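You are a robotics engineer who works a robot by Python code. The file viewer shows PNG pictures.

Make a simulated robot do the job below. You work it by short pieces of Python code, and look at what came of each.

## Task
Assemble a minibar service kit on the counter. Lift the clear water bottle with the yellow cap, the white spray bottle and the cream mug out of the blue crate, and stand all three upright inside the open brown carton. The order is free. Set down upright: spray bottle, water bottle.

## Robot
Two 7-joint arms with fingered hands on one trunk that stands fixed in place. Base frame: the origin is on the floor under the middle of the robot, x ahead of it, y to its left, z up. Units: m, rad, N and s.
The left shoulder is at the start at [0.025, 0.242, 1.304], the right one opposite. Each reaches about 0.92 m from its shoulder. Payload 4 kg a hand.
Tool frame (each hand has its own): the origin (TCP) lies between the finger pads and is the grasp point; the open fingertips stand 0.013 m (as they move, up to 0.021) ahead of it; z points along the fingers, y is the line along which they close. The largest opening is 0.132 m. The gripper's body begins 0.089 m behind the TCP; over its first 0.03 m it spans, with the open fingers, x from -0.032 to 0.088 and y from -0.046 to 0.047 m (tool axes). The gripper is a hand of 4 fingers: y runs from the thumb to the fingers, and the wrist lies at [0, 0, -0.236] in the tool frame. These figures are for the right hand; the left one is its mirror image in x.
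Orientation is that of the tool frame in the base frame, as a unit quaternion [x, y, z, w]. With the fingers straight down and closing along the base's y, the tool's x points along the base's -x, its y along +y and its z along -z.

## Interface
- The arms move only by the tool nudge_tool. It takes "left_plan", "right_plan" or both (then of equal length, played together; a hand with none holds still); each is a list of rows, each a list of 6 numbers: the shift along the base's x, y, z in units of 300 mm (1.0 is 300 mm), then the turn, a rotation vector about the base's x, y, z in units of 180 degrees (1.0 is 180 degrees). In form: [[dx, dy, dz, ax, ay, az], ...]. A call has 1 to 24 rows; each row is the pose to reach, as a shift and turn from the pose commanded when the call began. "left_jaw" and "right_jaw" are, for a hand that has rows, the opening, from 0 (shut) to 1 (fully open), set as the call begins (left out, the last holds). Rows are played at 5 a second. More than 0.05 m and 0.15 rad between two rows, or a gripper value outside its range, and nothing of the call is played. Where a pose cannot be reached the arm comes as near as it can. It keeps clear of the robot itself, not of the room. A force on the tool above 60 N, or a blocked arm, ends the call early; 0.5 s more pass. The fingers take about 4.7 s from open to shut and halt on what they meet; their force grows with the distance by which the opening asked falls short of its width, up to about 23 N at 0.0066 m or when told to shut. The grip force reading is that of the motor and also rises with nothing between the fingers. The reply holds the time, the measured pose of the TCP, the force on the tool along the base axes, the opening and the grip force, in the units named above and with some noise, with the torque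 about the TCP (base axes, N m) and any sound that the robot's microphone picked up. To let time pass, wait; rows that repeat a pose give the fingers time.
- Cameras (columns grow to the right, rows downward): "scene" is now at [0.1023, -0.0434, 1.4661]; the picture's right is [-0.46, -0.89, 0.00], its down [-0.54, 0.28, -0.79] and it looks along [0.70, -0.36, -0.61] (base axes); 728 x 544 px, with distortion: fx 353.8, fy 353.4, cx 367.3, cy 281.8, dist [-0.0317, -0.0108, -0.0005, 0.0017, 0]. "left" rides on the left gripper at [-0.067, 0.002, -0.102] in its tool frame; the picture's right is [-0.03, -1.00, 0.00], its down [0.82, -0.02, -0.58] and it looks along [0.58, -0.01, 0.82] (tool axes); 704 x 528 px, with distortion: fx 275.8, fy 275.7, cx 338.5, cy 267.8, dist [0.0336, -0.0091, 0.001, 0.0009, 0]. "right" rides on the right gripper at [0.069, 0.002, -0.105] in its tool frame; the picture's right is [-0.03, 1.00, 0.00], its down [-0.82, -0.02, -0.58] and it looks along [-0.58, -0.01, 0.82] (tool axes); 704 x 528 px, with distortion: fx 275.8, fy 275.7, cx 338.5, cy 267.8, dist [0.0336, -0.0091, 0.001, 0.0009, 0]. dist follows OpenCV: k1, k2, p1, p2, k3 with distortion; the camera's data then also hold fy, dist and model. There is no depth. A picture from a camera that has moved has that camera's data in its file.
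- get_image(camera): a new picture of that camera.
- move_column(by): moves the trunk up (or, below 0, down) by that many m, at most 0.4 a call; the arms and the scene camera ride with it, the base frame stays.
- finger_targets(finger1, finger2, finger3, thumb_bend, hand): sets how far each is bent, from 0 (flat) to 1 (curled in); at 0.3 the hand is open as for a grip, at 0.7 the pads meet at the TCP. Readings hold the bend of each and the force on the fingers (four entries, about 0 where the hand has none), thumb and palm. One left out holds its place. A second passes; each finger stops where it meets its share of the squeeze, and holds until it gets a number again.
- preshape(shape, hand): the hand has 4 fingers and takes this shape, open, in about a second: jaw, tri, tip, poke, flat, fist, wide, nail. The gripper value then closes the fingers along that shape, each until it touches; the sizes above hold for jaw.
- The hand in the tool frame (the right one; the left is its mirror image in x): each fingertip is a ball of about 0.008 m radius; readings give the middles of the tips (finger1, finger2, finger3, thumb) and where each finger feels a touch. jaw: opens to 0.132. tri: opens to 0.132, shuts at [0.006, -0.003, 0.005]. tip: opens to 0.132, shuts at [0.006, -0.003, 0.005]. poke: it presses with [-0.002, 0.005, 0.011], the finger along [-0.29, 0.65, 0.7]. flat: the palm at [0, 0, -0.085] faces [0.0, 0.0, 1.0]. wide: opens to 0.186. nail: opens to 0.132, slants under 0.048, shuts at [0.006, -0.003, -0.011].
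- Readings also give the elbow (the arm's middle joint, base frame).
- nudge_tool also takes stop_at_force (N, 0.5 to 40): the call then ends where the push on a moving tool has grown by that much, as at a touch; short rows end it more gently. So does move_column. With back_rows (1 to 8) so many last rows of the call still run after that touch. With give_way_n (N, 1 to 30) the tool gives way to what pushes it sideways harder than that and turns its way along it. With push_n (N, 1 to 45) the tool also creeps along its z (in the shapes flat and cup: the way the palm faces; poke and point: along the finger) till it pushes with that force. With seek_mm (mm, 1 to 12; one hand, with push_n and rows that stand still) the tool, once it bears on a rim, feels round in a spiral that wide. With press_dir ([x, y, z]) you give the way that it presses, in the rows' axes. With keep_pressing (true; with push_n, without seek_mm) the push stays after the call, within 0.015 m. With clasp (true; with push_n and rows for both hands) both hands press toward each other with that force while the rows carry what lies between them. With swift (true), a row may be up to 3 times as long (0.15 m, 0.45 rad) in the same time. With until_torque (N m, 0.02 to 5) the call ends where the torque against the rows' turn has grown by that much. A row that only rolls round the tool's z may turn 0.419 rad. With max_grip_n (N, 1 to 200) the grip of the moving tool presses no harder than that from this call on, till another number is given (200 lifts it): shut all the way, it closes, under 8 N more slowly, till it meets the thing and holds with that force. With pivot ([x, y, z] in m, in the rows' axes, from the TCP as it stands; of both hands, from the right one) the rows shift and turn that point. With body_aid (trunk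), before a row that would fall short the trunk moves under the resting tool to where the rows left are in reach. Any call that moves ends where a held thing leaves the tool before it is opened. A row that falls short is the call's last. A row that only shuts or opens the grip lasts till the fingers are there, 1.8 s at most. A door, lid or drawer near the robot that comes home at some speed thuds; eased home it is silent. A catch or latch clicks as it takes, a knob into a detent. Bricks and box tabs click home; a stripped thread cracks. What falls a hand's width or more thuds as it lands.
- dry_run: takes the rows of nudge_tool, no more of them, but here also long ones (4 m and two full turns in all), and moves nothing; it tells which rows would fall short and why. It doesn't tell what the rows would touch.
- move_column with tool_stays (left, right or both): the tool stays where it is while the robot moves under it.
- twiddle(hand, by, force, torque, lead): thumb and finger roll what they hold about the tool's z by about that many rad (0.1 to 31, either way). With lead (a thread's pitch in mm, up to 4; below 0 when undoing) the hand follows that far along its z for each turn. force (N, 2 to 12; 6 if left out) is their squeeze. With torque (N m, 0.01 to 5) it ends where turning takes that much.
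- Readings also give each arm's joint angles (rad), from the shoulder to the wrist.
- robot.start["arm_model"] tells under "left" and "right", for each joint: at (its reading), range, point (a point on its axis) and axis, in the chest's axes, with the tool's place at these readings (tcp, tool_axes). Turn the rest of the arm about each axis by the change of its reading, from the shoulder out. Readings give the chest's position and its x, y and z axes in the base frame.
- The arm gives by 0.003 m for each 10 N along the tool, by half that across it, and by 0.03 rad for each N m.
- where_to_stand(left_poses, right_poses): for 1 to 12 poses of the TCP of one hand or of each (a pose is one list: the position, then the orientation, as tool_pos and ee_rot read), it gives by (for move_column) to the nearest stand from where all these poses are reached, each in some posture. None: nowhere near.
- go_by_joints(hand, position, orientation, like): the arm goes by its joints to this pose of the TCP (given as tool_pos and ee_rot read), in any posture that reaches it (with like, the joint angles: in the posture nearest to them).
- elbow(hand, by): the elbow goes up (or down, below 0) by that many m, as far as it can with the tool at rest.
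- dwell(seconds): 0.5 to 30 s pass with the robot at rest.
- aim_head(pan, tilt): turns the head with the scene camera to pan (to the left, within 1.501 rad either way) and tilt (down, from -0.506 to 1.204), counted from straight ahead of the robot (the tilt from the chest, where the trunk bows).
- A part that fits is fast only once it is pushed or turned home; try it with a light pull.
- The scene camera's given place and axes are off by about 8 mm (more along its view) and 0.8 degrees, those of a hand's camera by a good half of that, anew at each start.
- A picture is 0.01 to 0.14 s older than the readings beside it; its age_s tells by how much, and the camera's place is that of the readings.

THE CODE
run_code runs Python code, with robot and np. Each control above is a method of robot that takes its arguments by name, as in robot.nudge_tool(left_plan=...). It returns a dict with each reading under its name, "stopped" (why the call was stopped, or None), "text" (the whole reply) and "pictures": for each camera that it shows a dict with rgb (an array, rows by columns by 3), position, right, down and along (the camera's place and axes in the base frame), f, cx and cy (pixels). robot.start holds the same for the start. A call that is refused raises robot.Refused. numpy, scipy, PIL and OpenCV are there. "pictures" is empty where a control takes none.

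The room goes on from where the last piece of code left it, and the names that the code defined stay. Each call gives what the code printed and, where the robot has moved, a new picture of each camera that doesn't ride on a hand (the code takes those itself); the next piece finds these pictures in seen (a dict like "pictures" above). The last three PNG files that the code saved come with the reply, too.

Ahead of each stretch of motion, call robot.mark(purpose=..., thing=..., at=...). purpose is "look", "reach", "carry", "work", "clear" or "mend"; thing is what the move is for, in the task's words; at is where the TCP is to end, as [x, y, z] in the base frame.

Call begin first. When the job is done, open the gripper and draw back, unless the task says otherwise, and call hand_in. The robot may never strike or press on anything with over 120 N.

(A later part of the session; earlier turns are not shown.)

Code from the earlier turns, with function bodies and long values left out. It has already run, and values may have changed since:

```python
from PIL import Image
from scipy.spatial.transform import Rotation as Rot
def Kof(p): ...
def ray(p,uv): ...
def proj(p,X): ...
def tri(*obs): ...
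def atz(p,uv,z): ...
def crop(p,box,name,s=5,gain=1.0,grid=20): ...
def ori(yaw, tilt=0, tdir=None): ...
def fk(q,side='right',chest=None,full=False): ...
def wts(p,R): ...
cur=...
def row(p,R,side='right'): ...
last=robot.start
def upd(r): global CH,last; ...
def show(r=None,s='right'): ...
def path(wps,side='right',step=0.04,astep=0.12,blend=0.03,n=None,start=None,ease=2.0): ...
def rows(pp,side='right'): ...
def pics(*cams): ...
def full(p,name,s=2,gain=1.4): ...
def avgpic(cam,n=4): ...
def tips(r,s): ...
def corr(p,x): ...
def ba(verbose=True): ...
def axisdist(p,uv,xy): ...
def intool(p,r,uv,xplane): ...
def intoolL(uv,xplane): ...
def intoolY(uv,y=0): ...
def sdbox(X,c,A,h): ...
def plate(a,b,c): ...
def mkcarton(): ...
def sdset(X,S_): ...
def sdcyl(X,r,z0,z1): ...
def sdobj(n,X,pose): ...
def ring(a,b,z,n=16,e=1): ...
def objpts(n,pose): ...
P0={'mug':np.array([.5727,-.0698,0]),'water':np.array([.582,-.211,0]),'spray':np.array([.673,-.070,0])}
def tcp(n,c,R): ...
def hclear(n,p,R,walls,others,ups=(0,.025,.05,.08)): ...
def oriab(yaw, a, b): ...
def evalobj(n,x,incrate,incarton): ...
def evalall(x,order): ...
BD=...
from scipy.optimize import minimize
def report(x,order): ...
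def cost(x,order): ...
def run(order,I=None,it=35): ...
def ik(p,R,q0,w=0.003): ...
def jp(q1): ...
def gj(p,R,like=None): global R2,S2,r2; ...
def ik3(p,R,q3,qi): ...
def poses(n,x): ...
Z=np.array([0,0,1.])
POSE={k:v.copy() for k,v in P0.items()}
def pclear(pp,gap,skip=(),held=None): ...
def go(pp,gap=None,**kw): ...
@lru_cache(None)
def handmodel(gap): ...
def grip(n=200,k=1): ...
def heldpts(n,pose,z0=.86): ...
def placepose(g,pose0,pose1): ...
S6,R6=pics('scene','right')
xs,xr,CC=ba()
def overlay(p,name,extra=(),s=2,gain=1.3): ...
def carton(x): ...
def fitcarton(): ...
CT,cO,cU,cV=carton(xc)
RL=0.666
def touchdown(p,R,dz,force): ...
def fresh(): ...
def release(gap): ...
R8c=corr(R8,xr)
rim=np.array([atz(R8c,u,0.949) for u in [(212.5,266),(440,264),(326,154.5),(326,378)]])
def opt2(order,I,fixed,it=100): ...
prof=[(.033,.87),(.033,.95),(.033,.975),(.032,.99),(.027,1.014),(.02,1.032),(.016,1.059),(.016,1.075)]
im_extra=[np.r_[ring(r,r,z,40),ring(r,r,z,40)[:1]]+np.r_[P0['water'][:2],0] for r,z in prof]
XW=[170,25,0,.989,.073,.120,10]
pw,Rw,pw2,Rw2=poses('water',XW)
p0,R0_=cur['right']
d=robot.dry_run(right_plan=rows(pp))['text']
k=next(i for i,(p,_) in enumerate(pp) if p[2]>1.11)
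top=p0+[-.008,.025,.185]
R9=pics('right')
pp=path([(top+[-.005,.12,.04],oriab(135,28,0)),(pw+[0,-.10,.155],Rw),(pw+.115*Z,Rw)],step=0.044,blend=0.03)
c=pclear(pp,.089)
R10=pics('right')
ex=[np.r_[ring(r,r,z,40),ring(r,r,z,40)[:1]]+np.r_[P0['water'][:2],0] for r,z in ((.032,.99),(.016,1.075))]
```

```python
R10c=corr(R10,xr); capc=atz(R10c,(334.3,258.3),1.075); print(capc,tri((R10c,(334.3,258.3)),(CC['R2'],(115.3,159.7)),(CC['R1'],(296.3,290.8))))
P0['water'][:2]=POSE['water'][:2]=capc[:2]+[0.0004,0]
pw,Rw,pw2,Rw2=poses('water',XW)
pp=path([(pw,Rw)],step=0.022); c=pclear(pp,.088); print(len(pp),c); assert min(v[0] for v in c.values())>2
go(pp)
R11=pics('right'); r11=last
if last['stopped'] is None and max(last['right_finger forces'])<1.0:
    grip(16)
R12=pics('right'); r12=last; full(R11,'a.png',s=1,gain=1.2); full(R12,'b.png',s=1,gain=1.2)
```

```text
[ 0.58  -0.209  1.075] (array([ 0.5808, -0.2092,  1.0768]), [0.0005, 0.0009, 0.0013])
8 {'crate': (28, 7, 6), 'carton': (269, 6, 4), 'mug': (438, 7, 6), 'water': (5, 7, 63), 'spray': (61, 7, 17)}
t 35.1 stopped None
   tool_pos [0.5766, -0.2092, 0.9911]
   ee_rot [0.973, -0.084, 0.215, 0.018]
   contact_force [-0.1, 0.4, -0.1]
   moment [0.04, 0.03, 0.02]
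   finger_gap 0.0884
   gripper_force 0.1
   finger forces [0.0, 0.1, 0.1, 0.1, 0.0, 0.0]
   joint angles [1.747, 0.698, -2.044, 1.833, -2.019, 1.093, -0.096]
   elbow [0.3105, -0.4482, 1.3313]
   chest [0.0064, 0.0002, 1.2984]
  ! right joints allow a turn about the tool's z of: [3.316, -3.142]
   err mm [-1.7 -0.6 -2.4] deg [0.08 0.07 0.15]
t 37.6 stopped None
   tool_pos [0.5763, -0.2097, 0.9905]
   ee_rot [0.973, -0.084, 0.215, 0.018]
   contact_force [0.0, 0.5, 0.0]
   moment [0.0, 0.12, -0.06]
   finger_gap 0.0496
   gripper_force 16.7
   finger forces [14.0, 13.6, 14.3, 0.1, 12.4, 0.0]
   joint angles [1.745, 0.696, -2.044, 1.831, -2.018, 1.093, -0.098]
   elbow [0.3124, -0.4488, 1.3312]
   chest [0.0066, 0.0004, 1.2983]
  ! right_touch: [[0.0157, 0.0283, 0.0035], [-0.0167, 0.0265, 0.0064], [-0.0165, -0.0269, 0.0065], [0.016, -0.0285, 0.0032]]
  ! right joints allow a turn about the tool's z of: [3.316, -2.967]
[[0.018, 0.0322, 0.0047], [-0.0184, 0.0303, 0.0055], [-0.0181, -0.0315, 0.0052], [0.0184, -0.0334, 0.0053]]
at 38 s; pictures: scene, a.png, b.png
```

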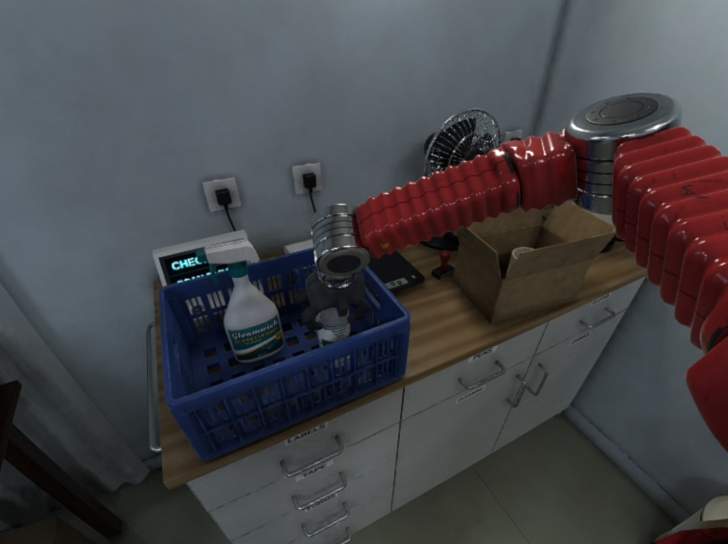

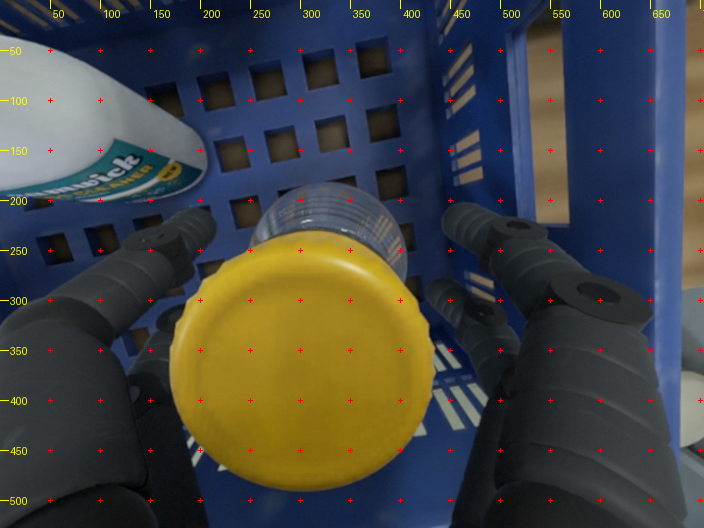

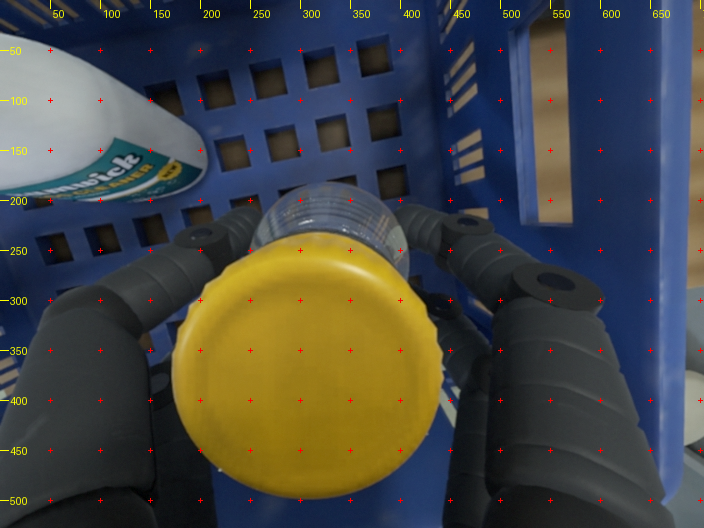

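```python
Hw=heldpts('water',POSE['water'],.858); gw=cur['right']
tw=np.r_[(cO+.072*cU+.120*cV)[:2],10]
pw2,Rw2=placepose(gw,P0['water'],tw)
pp=path([(gw[0]+[0,0,.25],gw[1]),(pw2+[-.005,.10,.25],Rw2),(pw2+.23*Z,Rw2)],step=0.04,blend=0.03,ease=2.5)
c=pclear(pp,.05,skip=['water'],held=Hw); print(len(pp),c)
d=robot.dry_run(right_plan=rows(pp+[(pw2-.012*Z,Rw2)]))['text']; print(d)
assert d.startswith('every') and min(v[0] for v in c.values())>15
robot.mark(purpose='carry',thing='clear water bottle with the yellow cap',at=[float(v) for v in pw2-.006*Z])
go(pp)
S13,R13=pics('scene','right'); r13=last
Xh=cur['right'][0]+cur['right'][1].apply(Hw[:,:3])
overlay(corr(R13,xr),'a.png',[ring(.033,.033,.853,40)+np.r_[tw[:2],0]],s=1)
overlay(corr(S13,xs),'b.png',[Xh[:16],Xh[48:]],s=5); Image.open('b.png').crop((2100,300,3300,1700)).save('b.png')
```

```text
20 {'crate': (34, 0, 5), 'carton': (41, 16, 83), 'mug': (132, 19, 91), 'spray': (76, 3, 15)}
every row is in reach
right fingertips at the last pose, as now bent (base frame): [[0.64, -0.699, 0.983], [0.608, -0.697, 0.968], [0.608, -0.636, 0.968], [0.641, -0.634, 0.984]]
t 42.8 stopped None
   tool_pos [0.6214, -0.6686, 1.2243]
   ee_rot [0.976, -0.002, 0.216, -0.001]
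   contact_force [0.6, 0.1, -5.4]
   moment [0.02, 0.02, 0.0]
   finger_gap 0.0495
   gripper_force 16.1
   finger forces [13.8, 13.0, 14.0, 0.0, 12.2, 0.1]
   joint angles [1.941, 0.979, -1.772, 0.607, -1.372, 1.377, -1.955]
   elbow [0.2365, -0.519, 1.3708]
   chest [0.0076, -0.0007, 1.2986]
  ! right_touch: [[0.015, 0.0283, 0.0038], [-0.0159, 0.0263, 0.0056], [-0.0154, -0.027, 0.0057], [0.015, -0.0287, 0.0028]]
  ! right joints allow a turn about the tool's z of: [4.887, -1.047]
   err mm [-0.2 -0.4  3.8] deg [ 0.1  -0.04 -0.34]
at 43 s; pictures: scene, a.png, b.png
```

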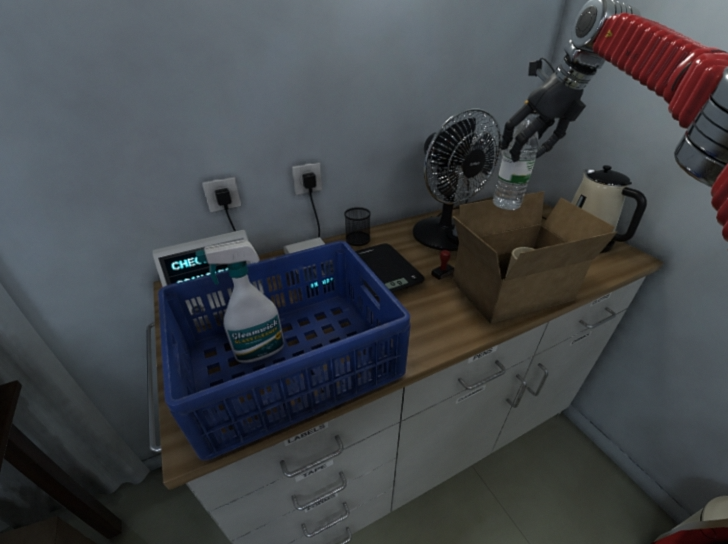

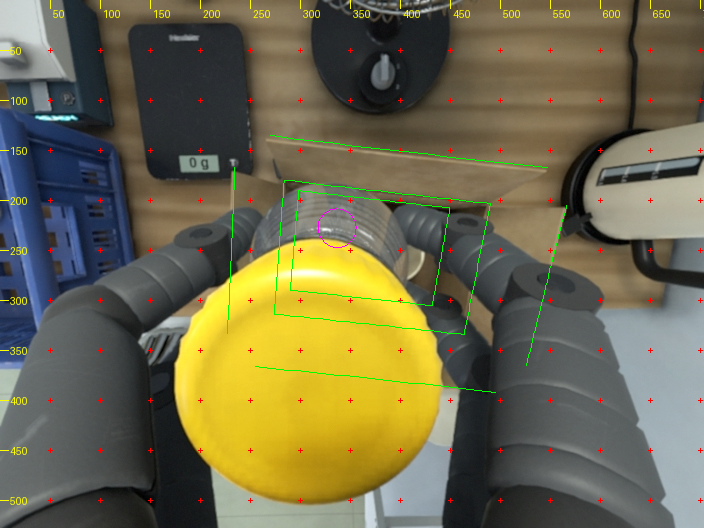

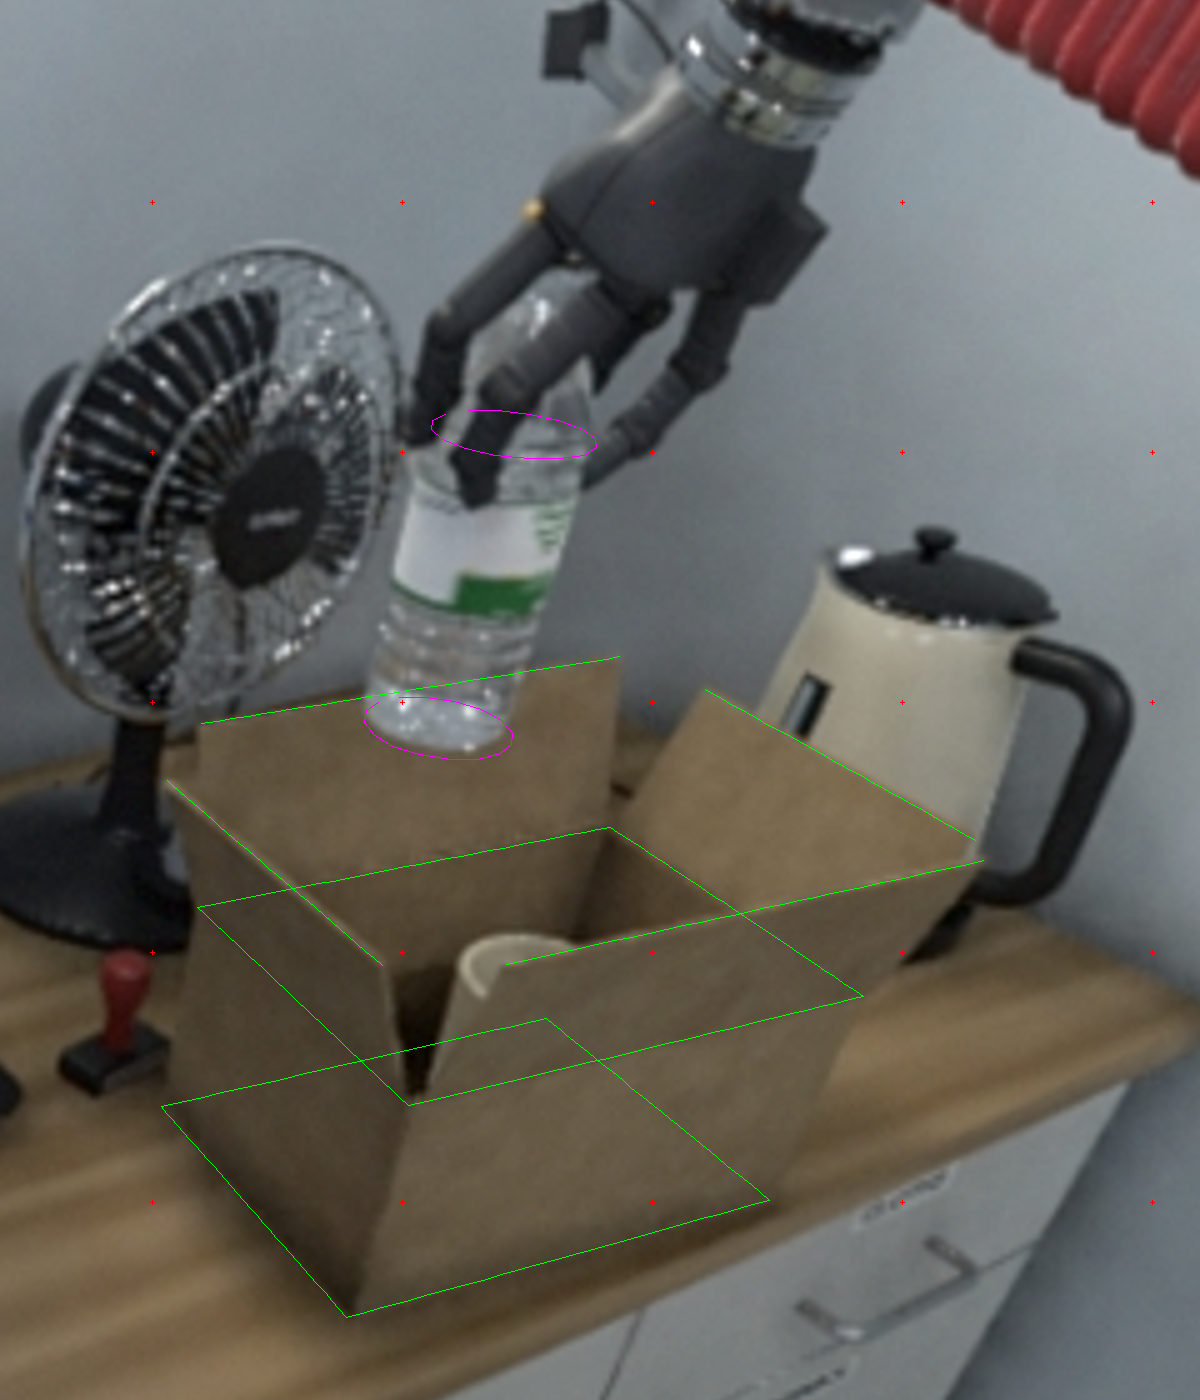

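```python
pp=path([(pw2+.012*Z,Rw2)],step=0.028,ease=2.5)
c=pclear(pp+[(pw2-.006*Z,Rw2)],.05,skip=['water'],held=Hw); print(len(pp),c); assert min(v[0] for v in c.values())>8
robot.mark(purpose='carry',thing='clear water bottle with the yellow cap',at=[float(v) for v in pw2-.006*Z])
go(pp)
if last['stopped'] is None and last['right_contact_force'][2]<-3.5:
    touchdown(pw2,Rw2,-.016,4.0)
R14=pics('right'); r14=last; overlay(corr(R14,xr),'b.png',s=1,gain=1.5)
print(gw[0], pclear([cur['right']],.074))
```

```text
11 {'crate': (278, 11, 31), 'carton': (17, 11, 33), 'mug': (11, 11, 26), 'spray': (484, 11, 13)}
t 45.5 stopped None
   tool_pos [0.6234, -0.6674, 1.0004]
   ee_rot [0.977, 0.002, 0.215, -0.001]
   contact_force [0.1, 0.9, -5.6]
   moment [-0.02, 0.04, 0.01]
   finger_gap 0.0495
   gripper_force 16.0
   finger forces [13.8, 13.1, 14.0, 0.0, 12.2, 0.0]
   joint angles [1.515, 1.037, -1.777, 0.71, -1.21, 0.96, -1.99]
   elbow [0.2302, -0.5299, 1.277]
   chest [0.0075, -0.0008, 1.2989]
  ! right_touch: [[0.0165, 0.0278, 0.0041], [-0.017, 0.0264, 0.0063], [-0.0168, -0.027, 0.0063], [0.0159, -0.0284, 0.0021]]
  ! right joints allow a turn about the tool's z of: [5.061, -1.047]
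   err mm [ 1.8  0.8 -2.1] deg [-0.    0.09  0.1 ]
t 47.7 stopped stopped in row 9 (right hand): the force on the tool changed by as much as was asked; the commanded pose now lies on the row's line, as far along as the tool got
   tool_pos [0.6189, -0.6674, 0.9849]
   ee_rot [0.977, 0.002, 0.215, -0.001]
   contact_force [0.5, 0.1, -3.7]
   moment [-0.01, 0.05, -0.02]
   finger_gap 0.0495
   gripper_force 16.2
   finger forces [14.3, 13.2, 14.3, 0.0, 12.5, 0.1]
   joint angles [1.477, 1.035, -1.768, 0.705, -1.197, 0.932, -2.0]
   elbow [0.2278, -0.531, 1.2688]
   chest [0.0072, -0.0005, 1.2989]
  ! right_touch: [[0.0176, 0.0268, 0.0034], [-0.0158, 0.0251, 0.0054], [-0.0156, -0.0273, 0.0064], [0.0159, -0.0291, 0.0034]]
  ! right joints allow a turn about the tool's z of: [5.061, -0.873]
  ! stopped in row 9 (right hand): the force on the tool changed by as much as was asked; the commanded pose now lies on the row's line, as far along as the tool got
   err mm [-2.7  0.8 10.4] deg [-0.    0.09  0.1 ]
[ 0.5763 -0.2097  0.9905] {'crate': (276, 0, 31), 'carton': (12, 0, 33), 'mug': (7, 0, 26), 'water': (357, 0, 31), 'spray': (482, 0, 14)}
at 48 s; pictures: scene, b.png
```

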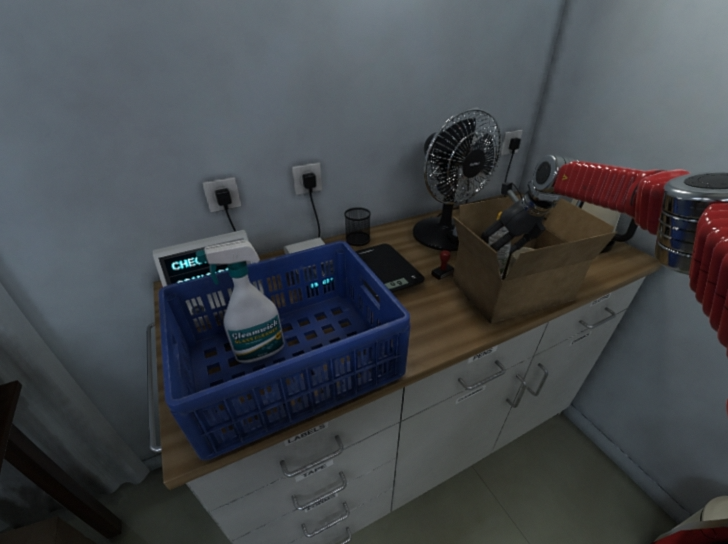

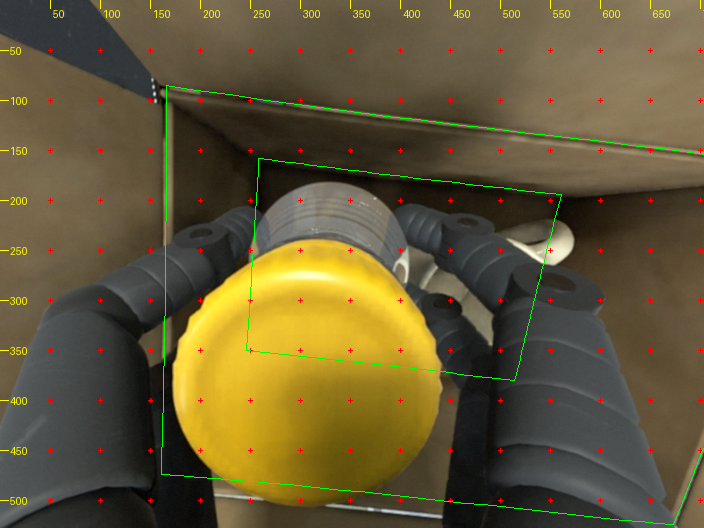

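```python
p0,R0_=cur['right']
POSE['water']=np.r_[(p0+R0_.apply(Hw[:16,:3]).mean(0))[:2],0]; print(POSE['water'])
top=p0+[-.005,0.005,.15]
robot.mark(purpose='clear',thing='clear water bottle with the yellow cap',at=[float(v) for v in top])
release(.076)
R15=pics('right'); full(R15,'a.png',s=1)
p0,R0_=cur['right']
pp=path([(p0+.08*Z,R0_),(top,R0_)],step=0.04,blend=0.02,ease=1.5); c=pclear(pp,.074); print(c)
if max(last['right_finger forces'])<1 and min(v[0] for v in c.values())>2:
    go(pp)
R16=pics('right'); r16=last
ex=[np.r_[ring(r,r,z,40),ring(r,r,z,40)[:1]]+np.r_[POSE['water'][:2],0] for r,z in ((.032,.984),(.016,1.07))]
overlay(corr(R16,xr),'b.png',ex,gain=1.5)
```

```text
[ 0.62259779 -0.66599237  0.        ]
t 49.7 stopped None
   tool_pos [0.6203, -0.667, 0.983]
   ee_rot [0.976, 0.002, 0.216, -0.001]
   contact_force [0.3, 0.4, -1.1]
   moment [0.02, 0.01, -0.02]
   finger_gap 0.0757
   gripper_force 0.1
   finger forces [0.0, 0.0, 0.0, 0.1, 0.0, 0.1]
   joint angles [1.471, 1.03, -1.765, 0.696, -1.194, 0.93, -2.007]
   elbow [0.2312, -0.5286, 1.2666]
   chest [0.0071, -0.0003, 1.2989]
  ! right joints allow a turn about the tool's z of: [5.061, -0.873]
[[0.0183, 0.0466, 0.0033], [-0.0178, 0.0463, 0.0051], [-0.0179, -0.0449, 0.0049], [0.0194, -0.0469, 0.005]]
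{'crate': (275, 0, 31), 'carton': (15, 0, 34), 'mug': (16, 0, 26), 'water': (5, 0, 63), 'spray': (482, 0, 15)}
t 51.3 stopped None
   tool_pos [0.6139, -0.6647, 1.1338]
   ee_rot [0.976, 0.002, 0.216, -0.001]
   contact_force [0.2, 0.3, -0.2]
   moment [-0.03, -0.04, 0.02]
   finger_gap 0.0757
   gripper_force 0.1
   finger forces [0.0, 0.0, 0.0, 0.0, 0.0, 0.1]
   joint angles [1.784, 1.105, -1.749, 0.827, -1.374, 1.208, -1.878]
   elbow [0.2096, -0.5455, 1.3307]
   chest [0.0071, -0.0003, 1.2989]
  ! right joints allow a turn about the tool's z of: [4.887, -1.047]
   err mm [ 0.  -2.3 -1.1] deg [-0.  0. -0.]
at 51 s; pictures: scene, a.png, b.png
```

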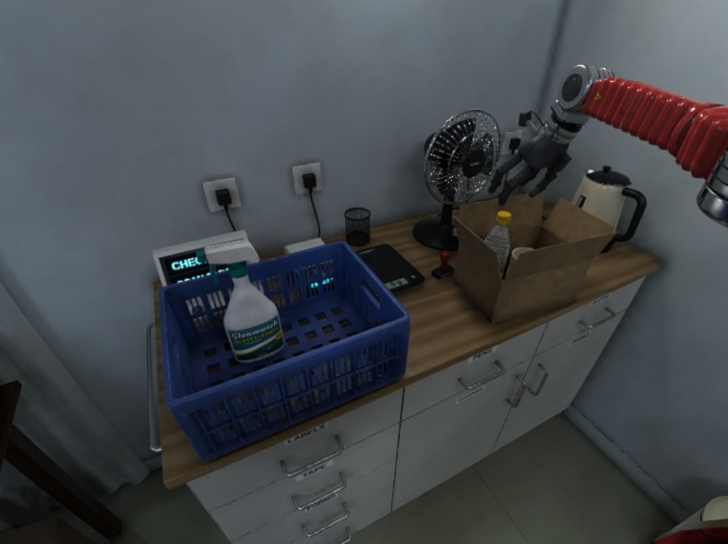

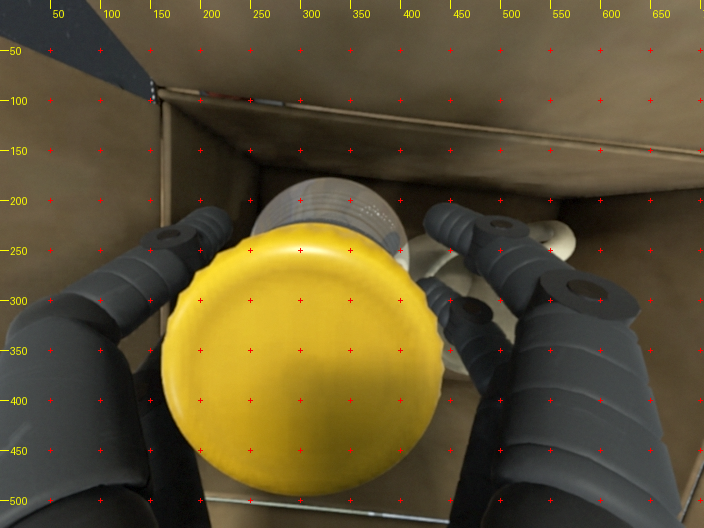

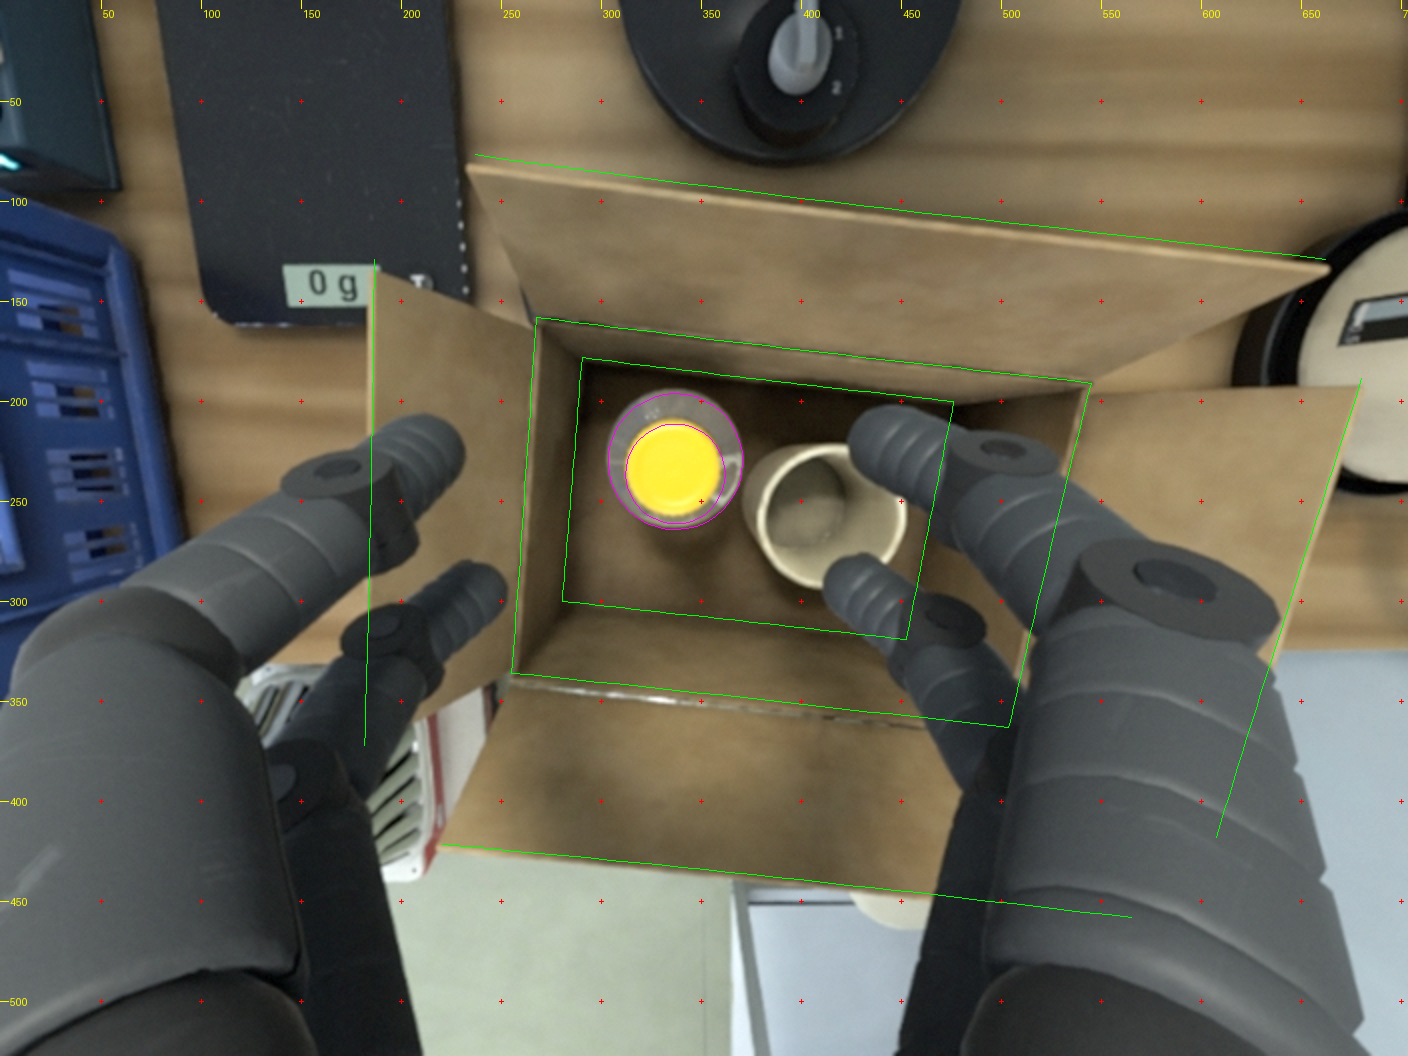

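```python
POSE['water'][:2]=atz(corr(R16,xr),(335.5,232.5),1.070)[:2]; print(POSE['water'])
def spraylines(pose,a=.027,b=.053,e=.85,dz=0):
    L=[np.r_[ring(a,b,z,48,e),ring(a,b,z,48,e)[:1]] for z in (.862,.96)]+[ring(.017,.017,1.066,30)]
    for sx in (-.013,.013): L.append(np.array([[sx,.045,1.098],[sx,.045,1.126],[sx,-.027,1.126],[sx,-.038,1.093],[sx,.045,1.098]]))
    return [Rot.from_euler('z',pose[2],degrees=True).apply(l)+np.r_[pose[:2],dz] for l in L]
P0['spray']=np.array([.672,-.0705,0.]); ex=spraylines(P0['spray'])
ims=[]
for p_,box,s in ((corr(S13,xs),(185,230,305,380),5),(CC['R1'],(270,260,390,430),5),(CC['R3'],(0,130,300,380),3),(R10c,(0,30,280,240),3)):
    overlay(p_,'t.jpg',ex,s=s); ims.append(Image.open('t.jpg').crop([v*s for v in box]))
W=Image.new('RGB',(1500,1600)); W.paste(ims[0],(0,0)); W.paste(ims[1],(0,750)); W.paste(ims[2],(600,0)); W.paste(ims[3],(600,760)); W.save('a.png')
```

```text
[ 0.6254 -0.6649  0.    ]
at 51 s; pictures: a.png
```

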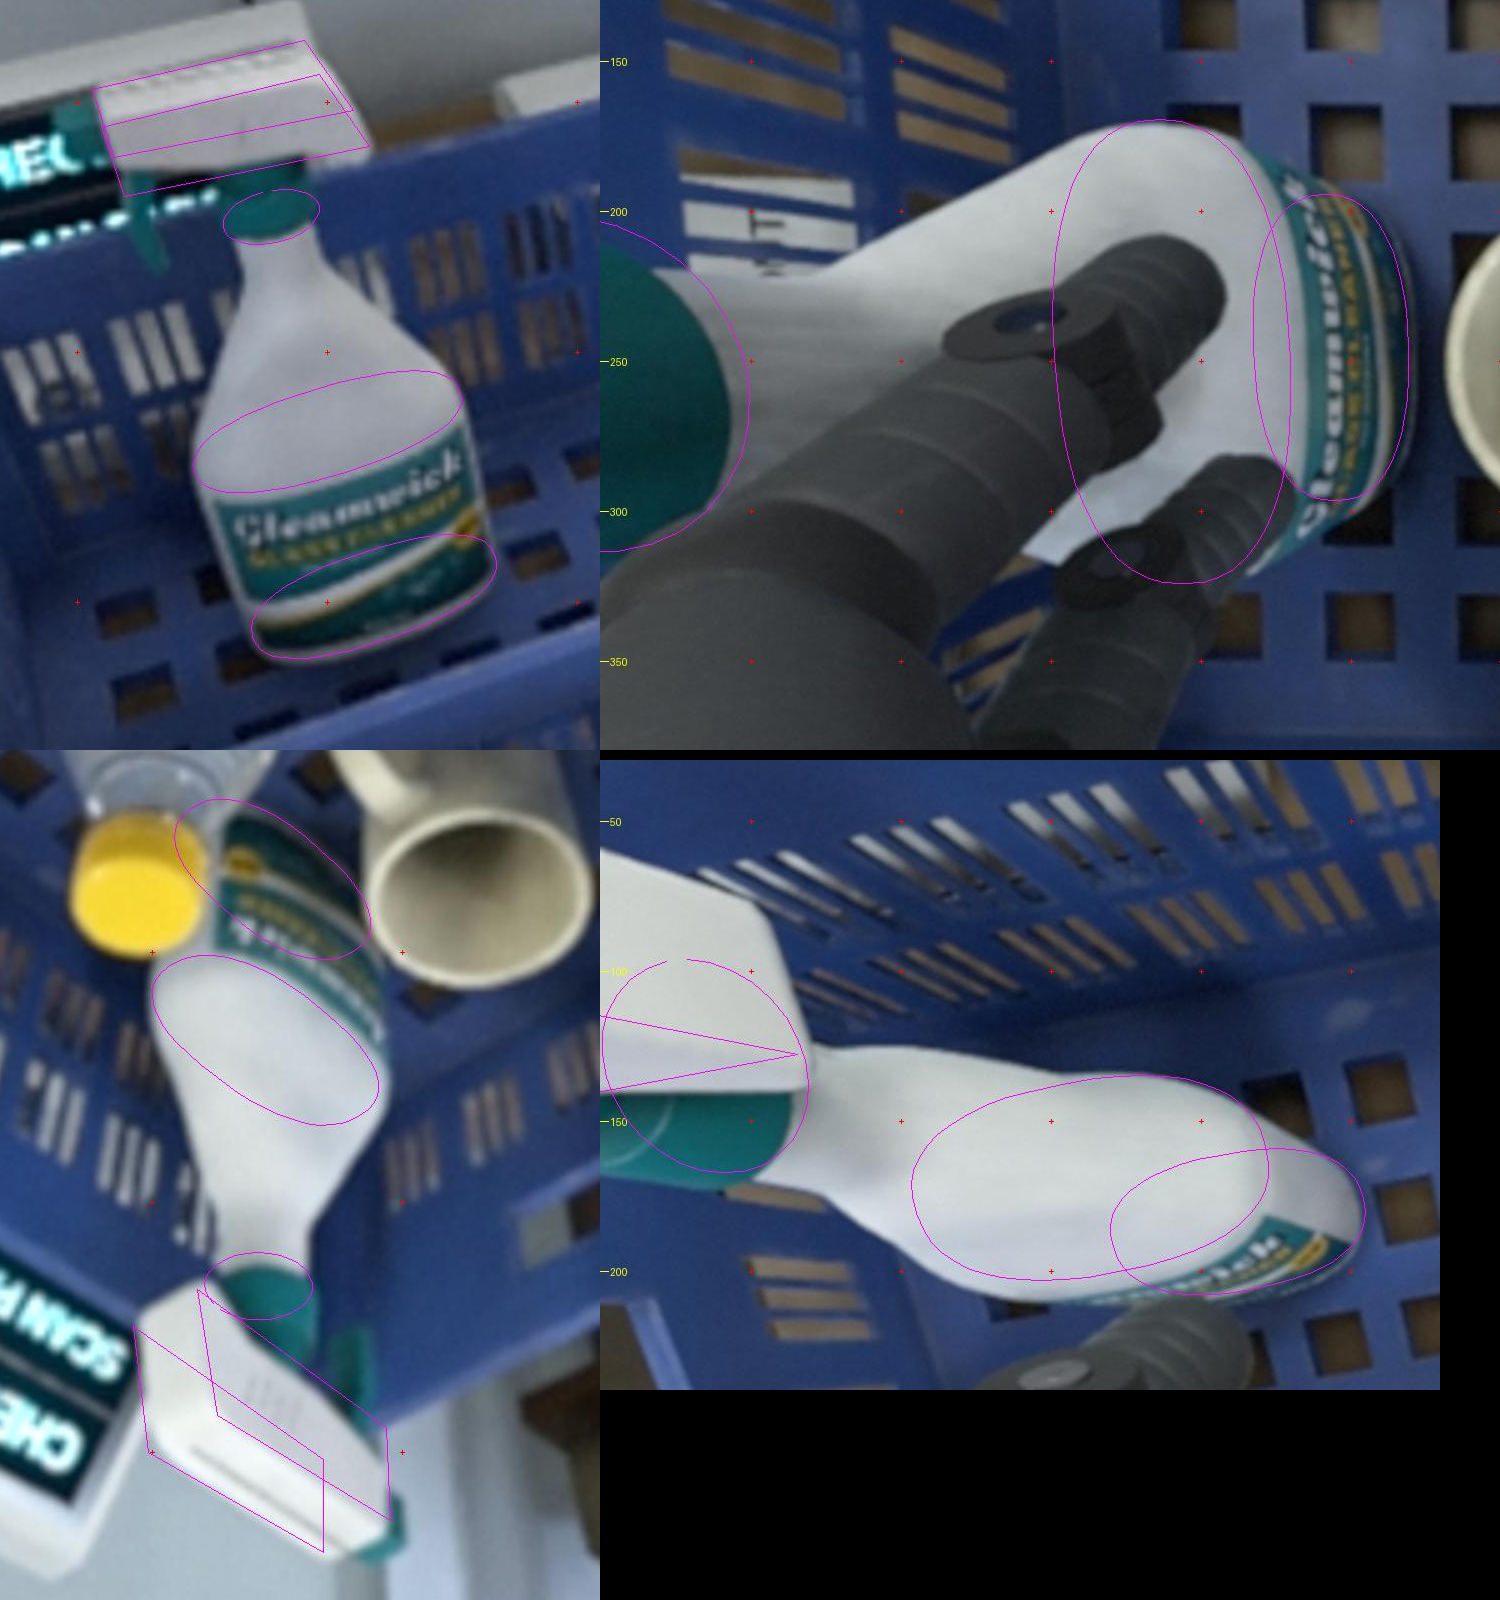

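```python
P0['spray']=np.array([.671,-.0702,0.]); POSE['spray']=P0['spray'].copy()
XS=[270,24,0,1.1115,.069,.043,-186]
ps,Rs_,ps2,Rs2=poses('spray',XS)
pp=path([(cur['right'][0]+[0,.15,.03],oriab(200,25,0)),(ps+[0,-.08,.075],oriab(265,24,0)),(ps+.05*Z,Rs_)],step=0.044,astep=0.13,blend=0.03)
c=pclear(pp,.062); print(len(pp),c)
d=robot.dry_run(right_plan=rows(pp+[(ps,Rs_),(ps+[-.03,-.005,.2],Rs_)]))['text']; print(d)
assert d.startswith('every') and min(v[0] for v in c.values())>15
robot.mark(purpose='reach',thing='white spray bottle',at=[float(v) for v in ps])
go(pp,.06)
S17,R17=pics('scene','right'); r17=last
overlay(corr(R17,xr),'b.png',spraylines(P0['spray']),gain=1.1)
```

```text
16 {'crate': (129, 15, 26), 'carton': (65, 1, 35), 'mug': (159, 0, 26), 'water': (42, 0, 26), 'spray': (28, 15, 26)}
every row is in reach
right fingertips at the last pose, as now bent (base frame): [[0.687, -0.057, 1.32], [0.687, -0.09, 1.305], [0.596, -0.09, 1.305], [0.594, -0.056, 1.32]]
t 55.0 stopped None
   tool_pos [0.6706, -0.0695, 1.1686]
   ee_rot [0.691, 0.691, 0.15, -0.149]
   contact_force [0.5, 0.0, -0.1]
   moment [0.0, -0.01, 0.01]
   finger_gap 0.06
   gripper_force 0.1
   finger forces [0.0, 0.1, 0.0, 0.1, 0.0, 0.1]
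   joint angles [1.73, 0.253, -1.595, 0.77, -1.117, 1.461, -2.623]
   elbow [0.3691, -0.3001, 1.3489]
   chest [0.0064, 0.0003, 1.3005]
  ! right joints allow a turn about the tool's z of: [5.934, -0.349]
   err mm [-0.4  2.7  2.5] deg [ 0.42 -0.08 -0.02]
at 55 s; pictures: scene, b.png
```

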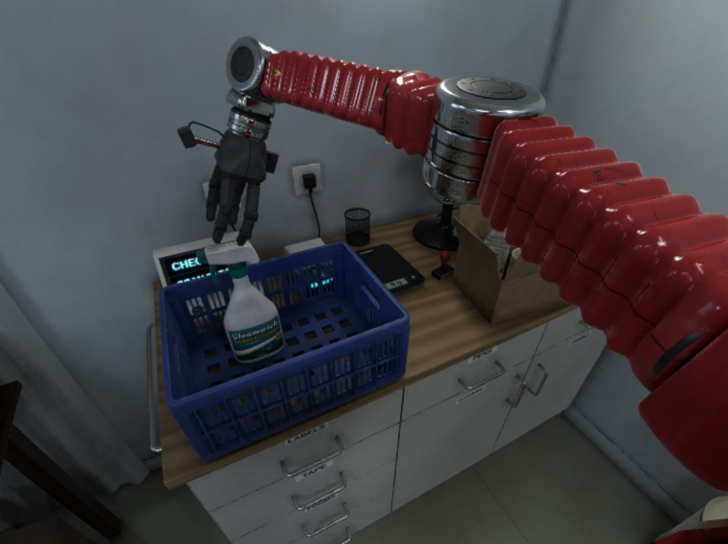

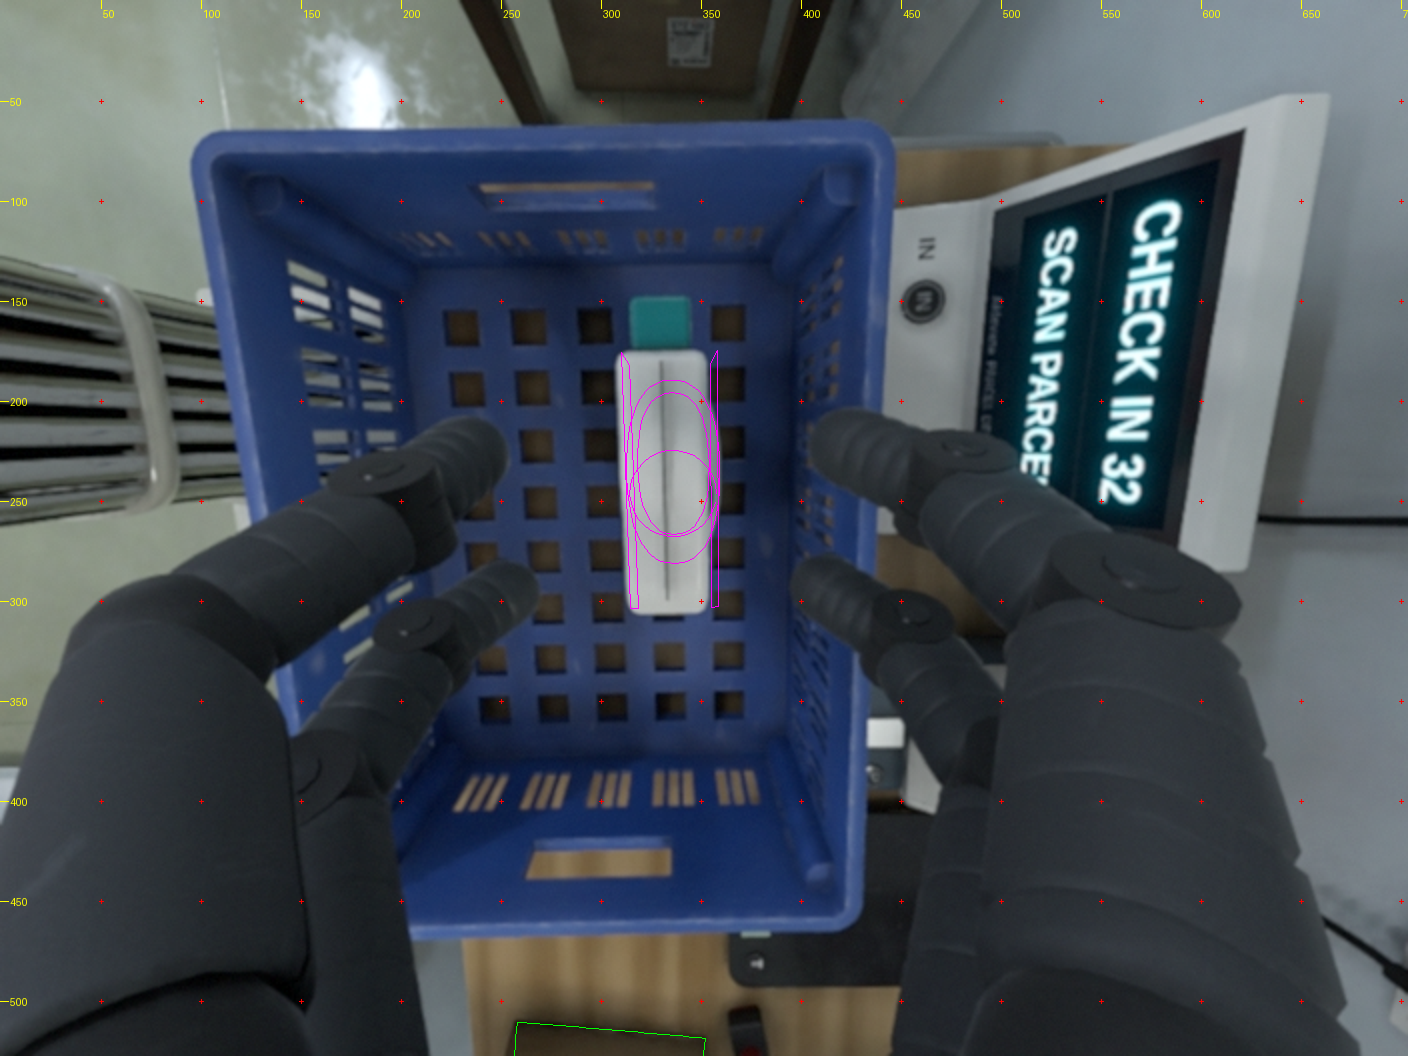

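```python
R17c=corr(R17,xr); a,b=atz(R17c,(329.7,181),1.127),atz(R17c,(333,298),1.125); print(a,b)
P0['spray']=np.array([(a[0]+b[0])/2,-.0702,0.]); POSE['spray']=P0['spray'].copy()
ps,Rs_,ps2,Rs2=poses('spray',XS); ps=ps+[0,0.001,0.0005]
go(path([(ps,Rs_)],step=0.015))
R18=pics('right'); r18=last; print(tips(last,'right').round(4))
if last['stopped'] is None and max(last['right_finger forces'])<1.0 and abs(cur['right'][0][2]-ps[2])<0.004:
    grip(18)
S19,R19=pics('scene','right'); r19=last; full(R18,'a.png',s=1,gain=1.1); full(R19,'b.png',s=1,gain=1.1); crop(S19,(170,190,310,380),'c.png',5,1.5,0)
```

```text
[ 0.6685 -0.0282  1.127 ] [ 0.6688 -0.0944  1.125 ]
t 56.4 stopped None
   tool_pos [0.669, -0.0703, 1.1141]
   ee_rot [0.692, 0.691, 0.145, -0.149]
   contact_force [0.0, -0.7, -0.8]
   moment [0.01, -0.01, 0.0]
   finger_gap 0.06
   gripper_force 0.0
   finger forces [0.0, 0.0, 0.0, 0.0, 0.0, 0.0]
   joint angles [1.655, 0.278, -1.609, 0.819, -1.148, 1.388, -2.627]
   elbow [0.3724, -0.3101, 1.3234]
   chest [0.0066, 0.0006, 1.3004]
  ! right joints allow a turn about the tool's z of: [5.934, -0.349]
   err mm [ 0.4  0.9 -2.5] deg [ 0.    0.33 -0.01]
[[ 0.7071 -0.0519  1.1164]
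 [ 0.7077 -0.0844  1.102 ]
 [ 0.6314 -0.0848  1.1025]
 [ 0.6304 -0.0516  1.1165]]
t 59.4 stopped None
   tool_pos [0.6689, -0.0719, 1.1148]
   ee_rot [0.692, 0.691, 0.145, -0.149]
   contact_force [-0.8, 0.3, -0.5]
   moment [0.08, -0.03, 0.0]
   finger_gap 0.0178
   gripper_force 17.8
   finger forces [17.1, 16.3, 15.7, 0.0, 18.1, 0.0]
   joint angles [1.655, 0.278, -1.607, 0.815, -1.147, 1.389, -2.63]
   elbow [0.3731, -0.3082, 1.3225]
   chest [0.0069, 0.0008, 1.3004]
  ! right_touch: [[0.0179, 0.0146, 0.005], [-0.0185, 0.0122, 0.005], [-0.0179, -0.0115, 0.0051], [0.018, -0.01, 0.005]]
  ! right joints allow a turn about the tool's z of: [5.934, -0.349]
[[0.0185, 0.0178, 0.0052], [-0.0174, 0.0176, 0.0047], [-0.0176, -0.016, 0.0052], [0.0181, -0.0139, 0.0049]]
at 59 s; pictures: scene, a.png, b.png, c.png
```

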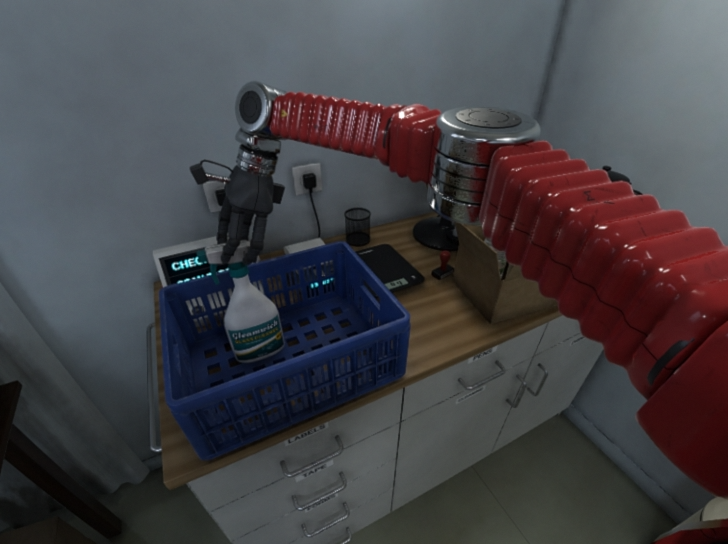

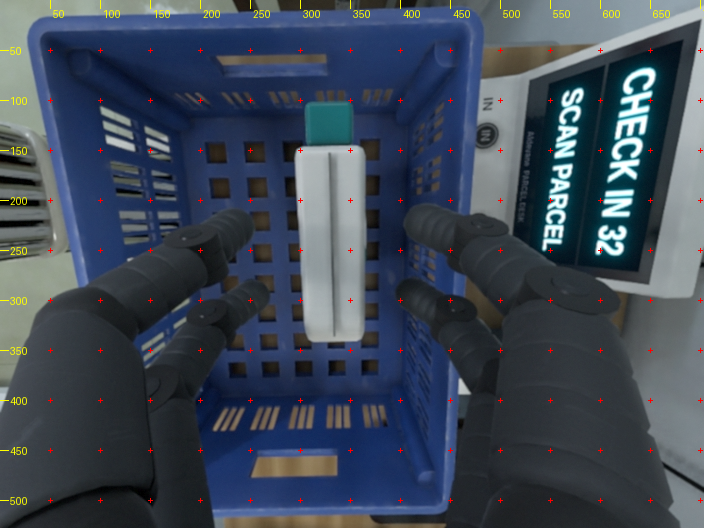

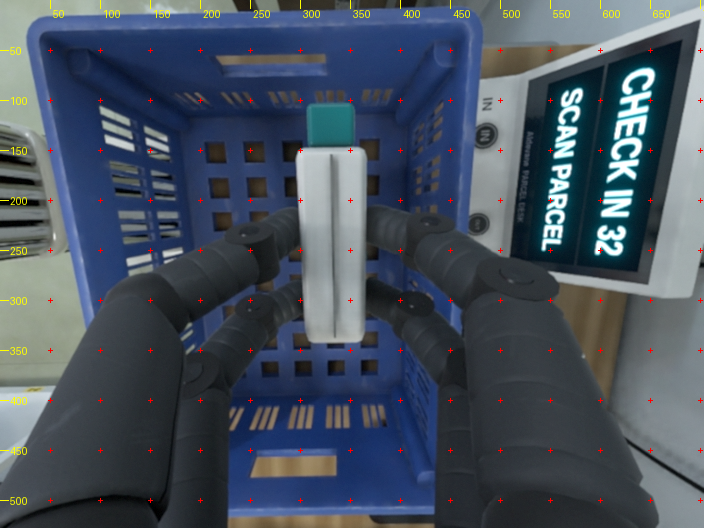

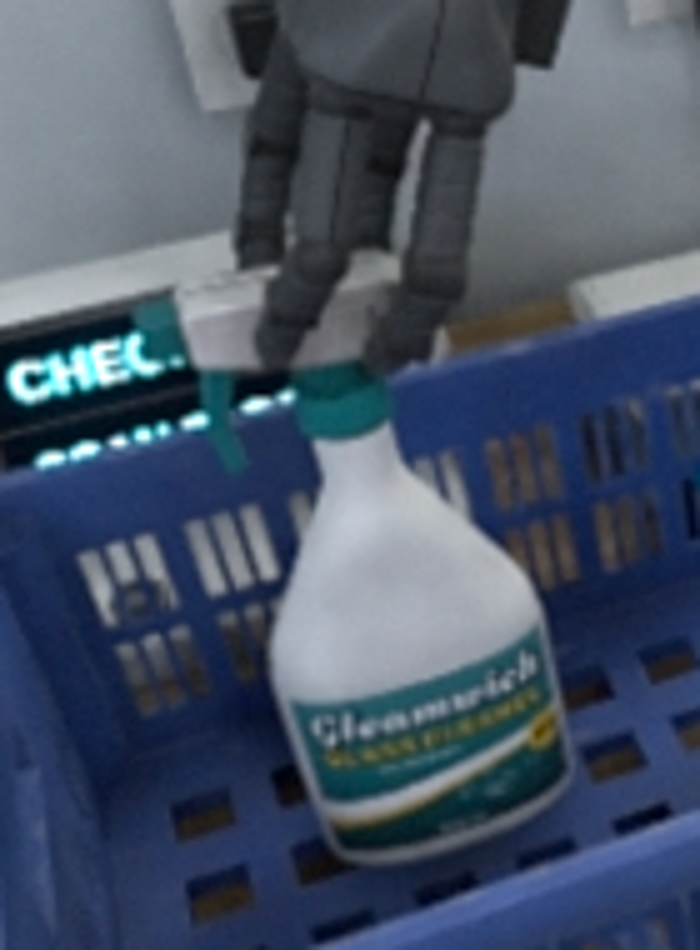

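```python
gs=cur['right']; Hs=heldpts('spray',P0['spray']+[.0008,0,0],.858)
ts_=np.r_[(cO+.068*cU+.043*cV)[:2],-186]
ps2,Rs2=placepose(gs,P0['spray']+[.0008,0,0],ts_)
rz=lambda a: Rot.from_euler('z',a,degrees=True)*gs[1]
pp1=path([(gs[0]+[0,0,.05],gs[1]),(gs[0]+[-.025,-.02,.215],rz(-42))],step=0.03,astep=0.11,blend=0.02,ease=2.5)
def carry2(start=None): return path([([.60,-.36,1.352],rz(-112)),(ps2+[0,.06,.235],rz(-170)),(ps2+[-.002,.003,.222],Rs2)],step=0.04,astep=0.125,blend=0.03,ease=2.5,start=start)
pp2=carry2(pp1[-1])
print(len(pp1),len(pp2),pclear(pp1+pp2+path([(ps2-.006*Z,Rs2)],start=pp2[-1]),.02,skip=['spray'],held=Hs))
def rowsu(pp):
    out=np.array(rows(pp))
    for i in range(1,len(out)):
        v=out[i,3:]; n=np.linalg.norm(v)
        if n>1e-6:
            w=v*(1-2/n)
            if np.linalg.norm(w-out[i-1,3:])<np.linalg.norm(v-out[i-1,3:]): out[i,3:]=w
    return out.tolist()
print(robot.dry_run(right_plan=rowsu(pp1[1::2]+pp2[1::2]+[pp2[-1],(ps2+.1*Z,Rs2),(ps2-.015*Z,Rs2)]))['text'])
print([round(float(np.linalg.norm(p-.236*R.apply(Z)-[.025,-.242,1.301])),3) for p,R in pp1+pp2])
```

```text
11 23 {'crate': (56, 0, 80), 'carton': (8, 37, 98), 'mug': (17, 41, 112), 'water': (15, 41, 116)}
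every row is in reach
right fingertips at the last pose, as now bent (base frame): [[0.531, -0.668, 1.103], [0.534, -0.635, 1.088], [0.568, -0.639, 1.088], [0.564, -0.672, 1.103]]
[0.65, 0.651, 0.65, 0.642, 0.633, 0.625, 0.62, 0.615, 0.613, 0.612, 0.612, 0.609, 0.602, 0.59, 0.58, 0.572, 0.566, 0.561, 0.558, 0.557, 0.557, 0.559, 0.561, 0.565, 0.569, 0.576, 0.584, 0.594, 0.606, 0.619, 0.634, 0.651, 0.662, 0.666]
at 59 s; pictures: scene
```

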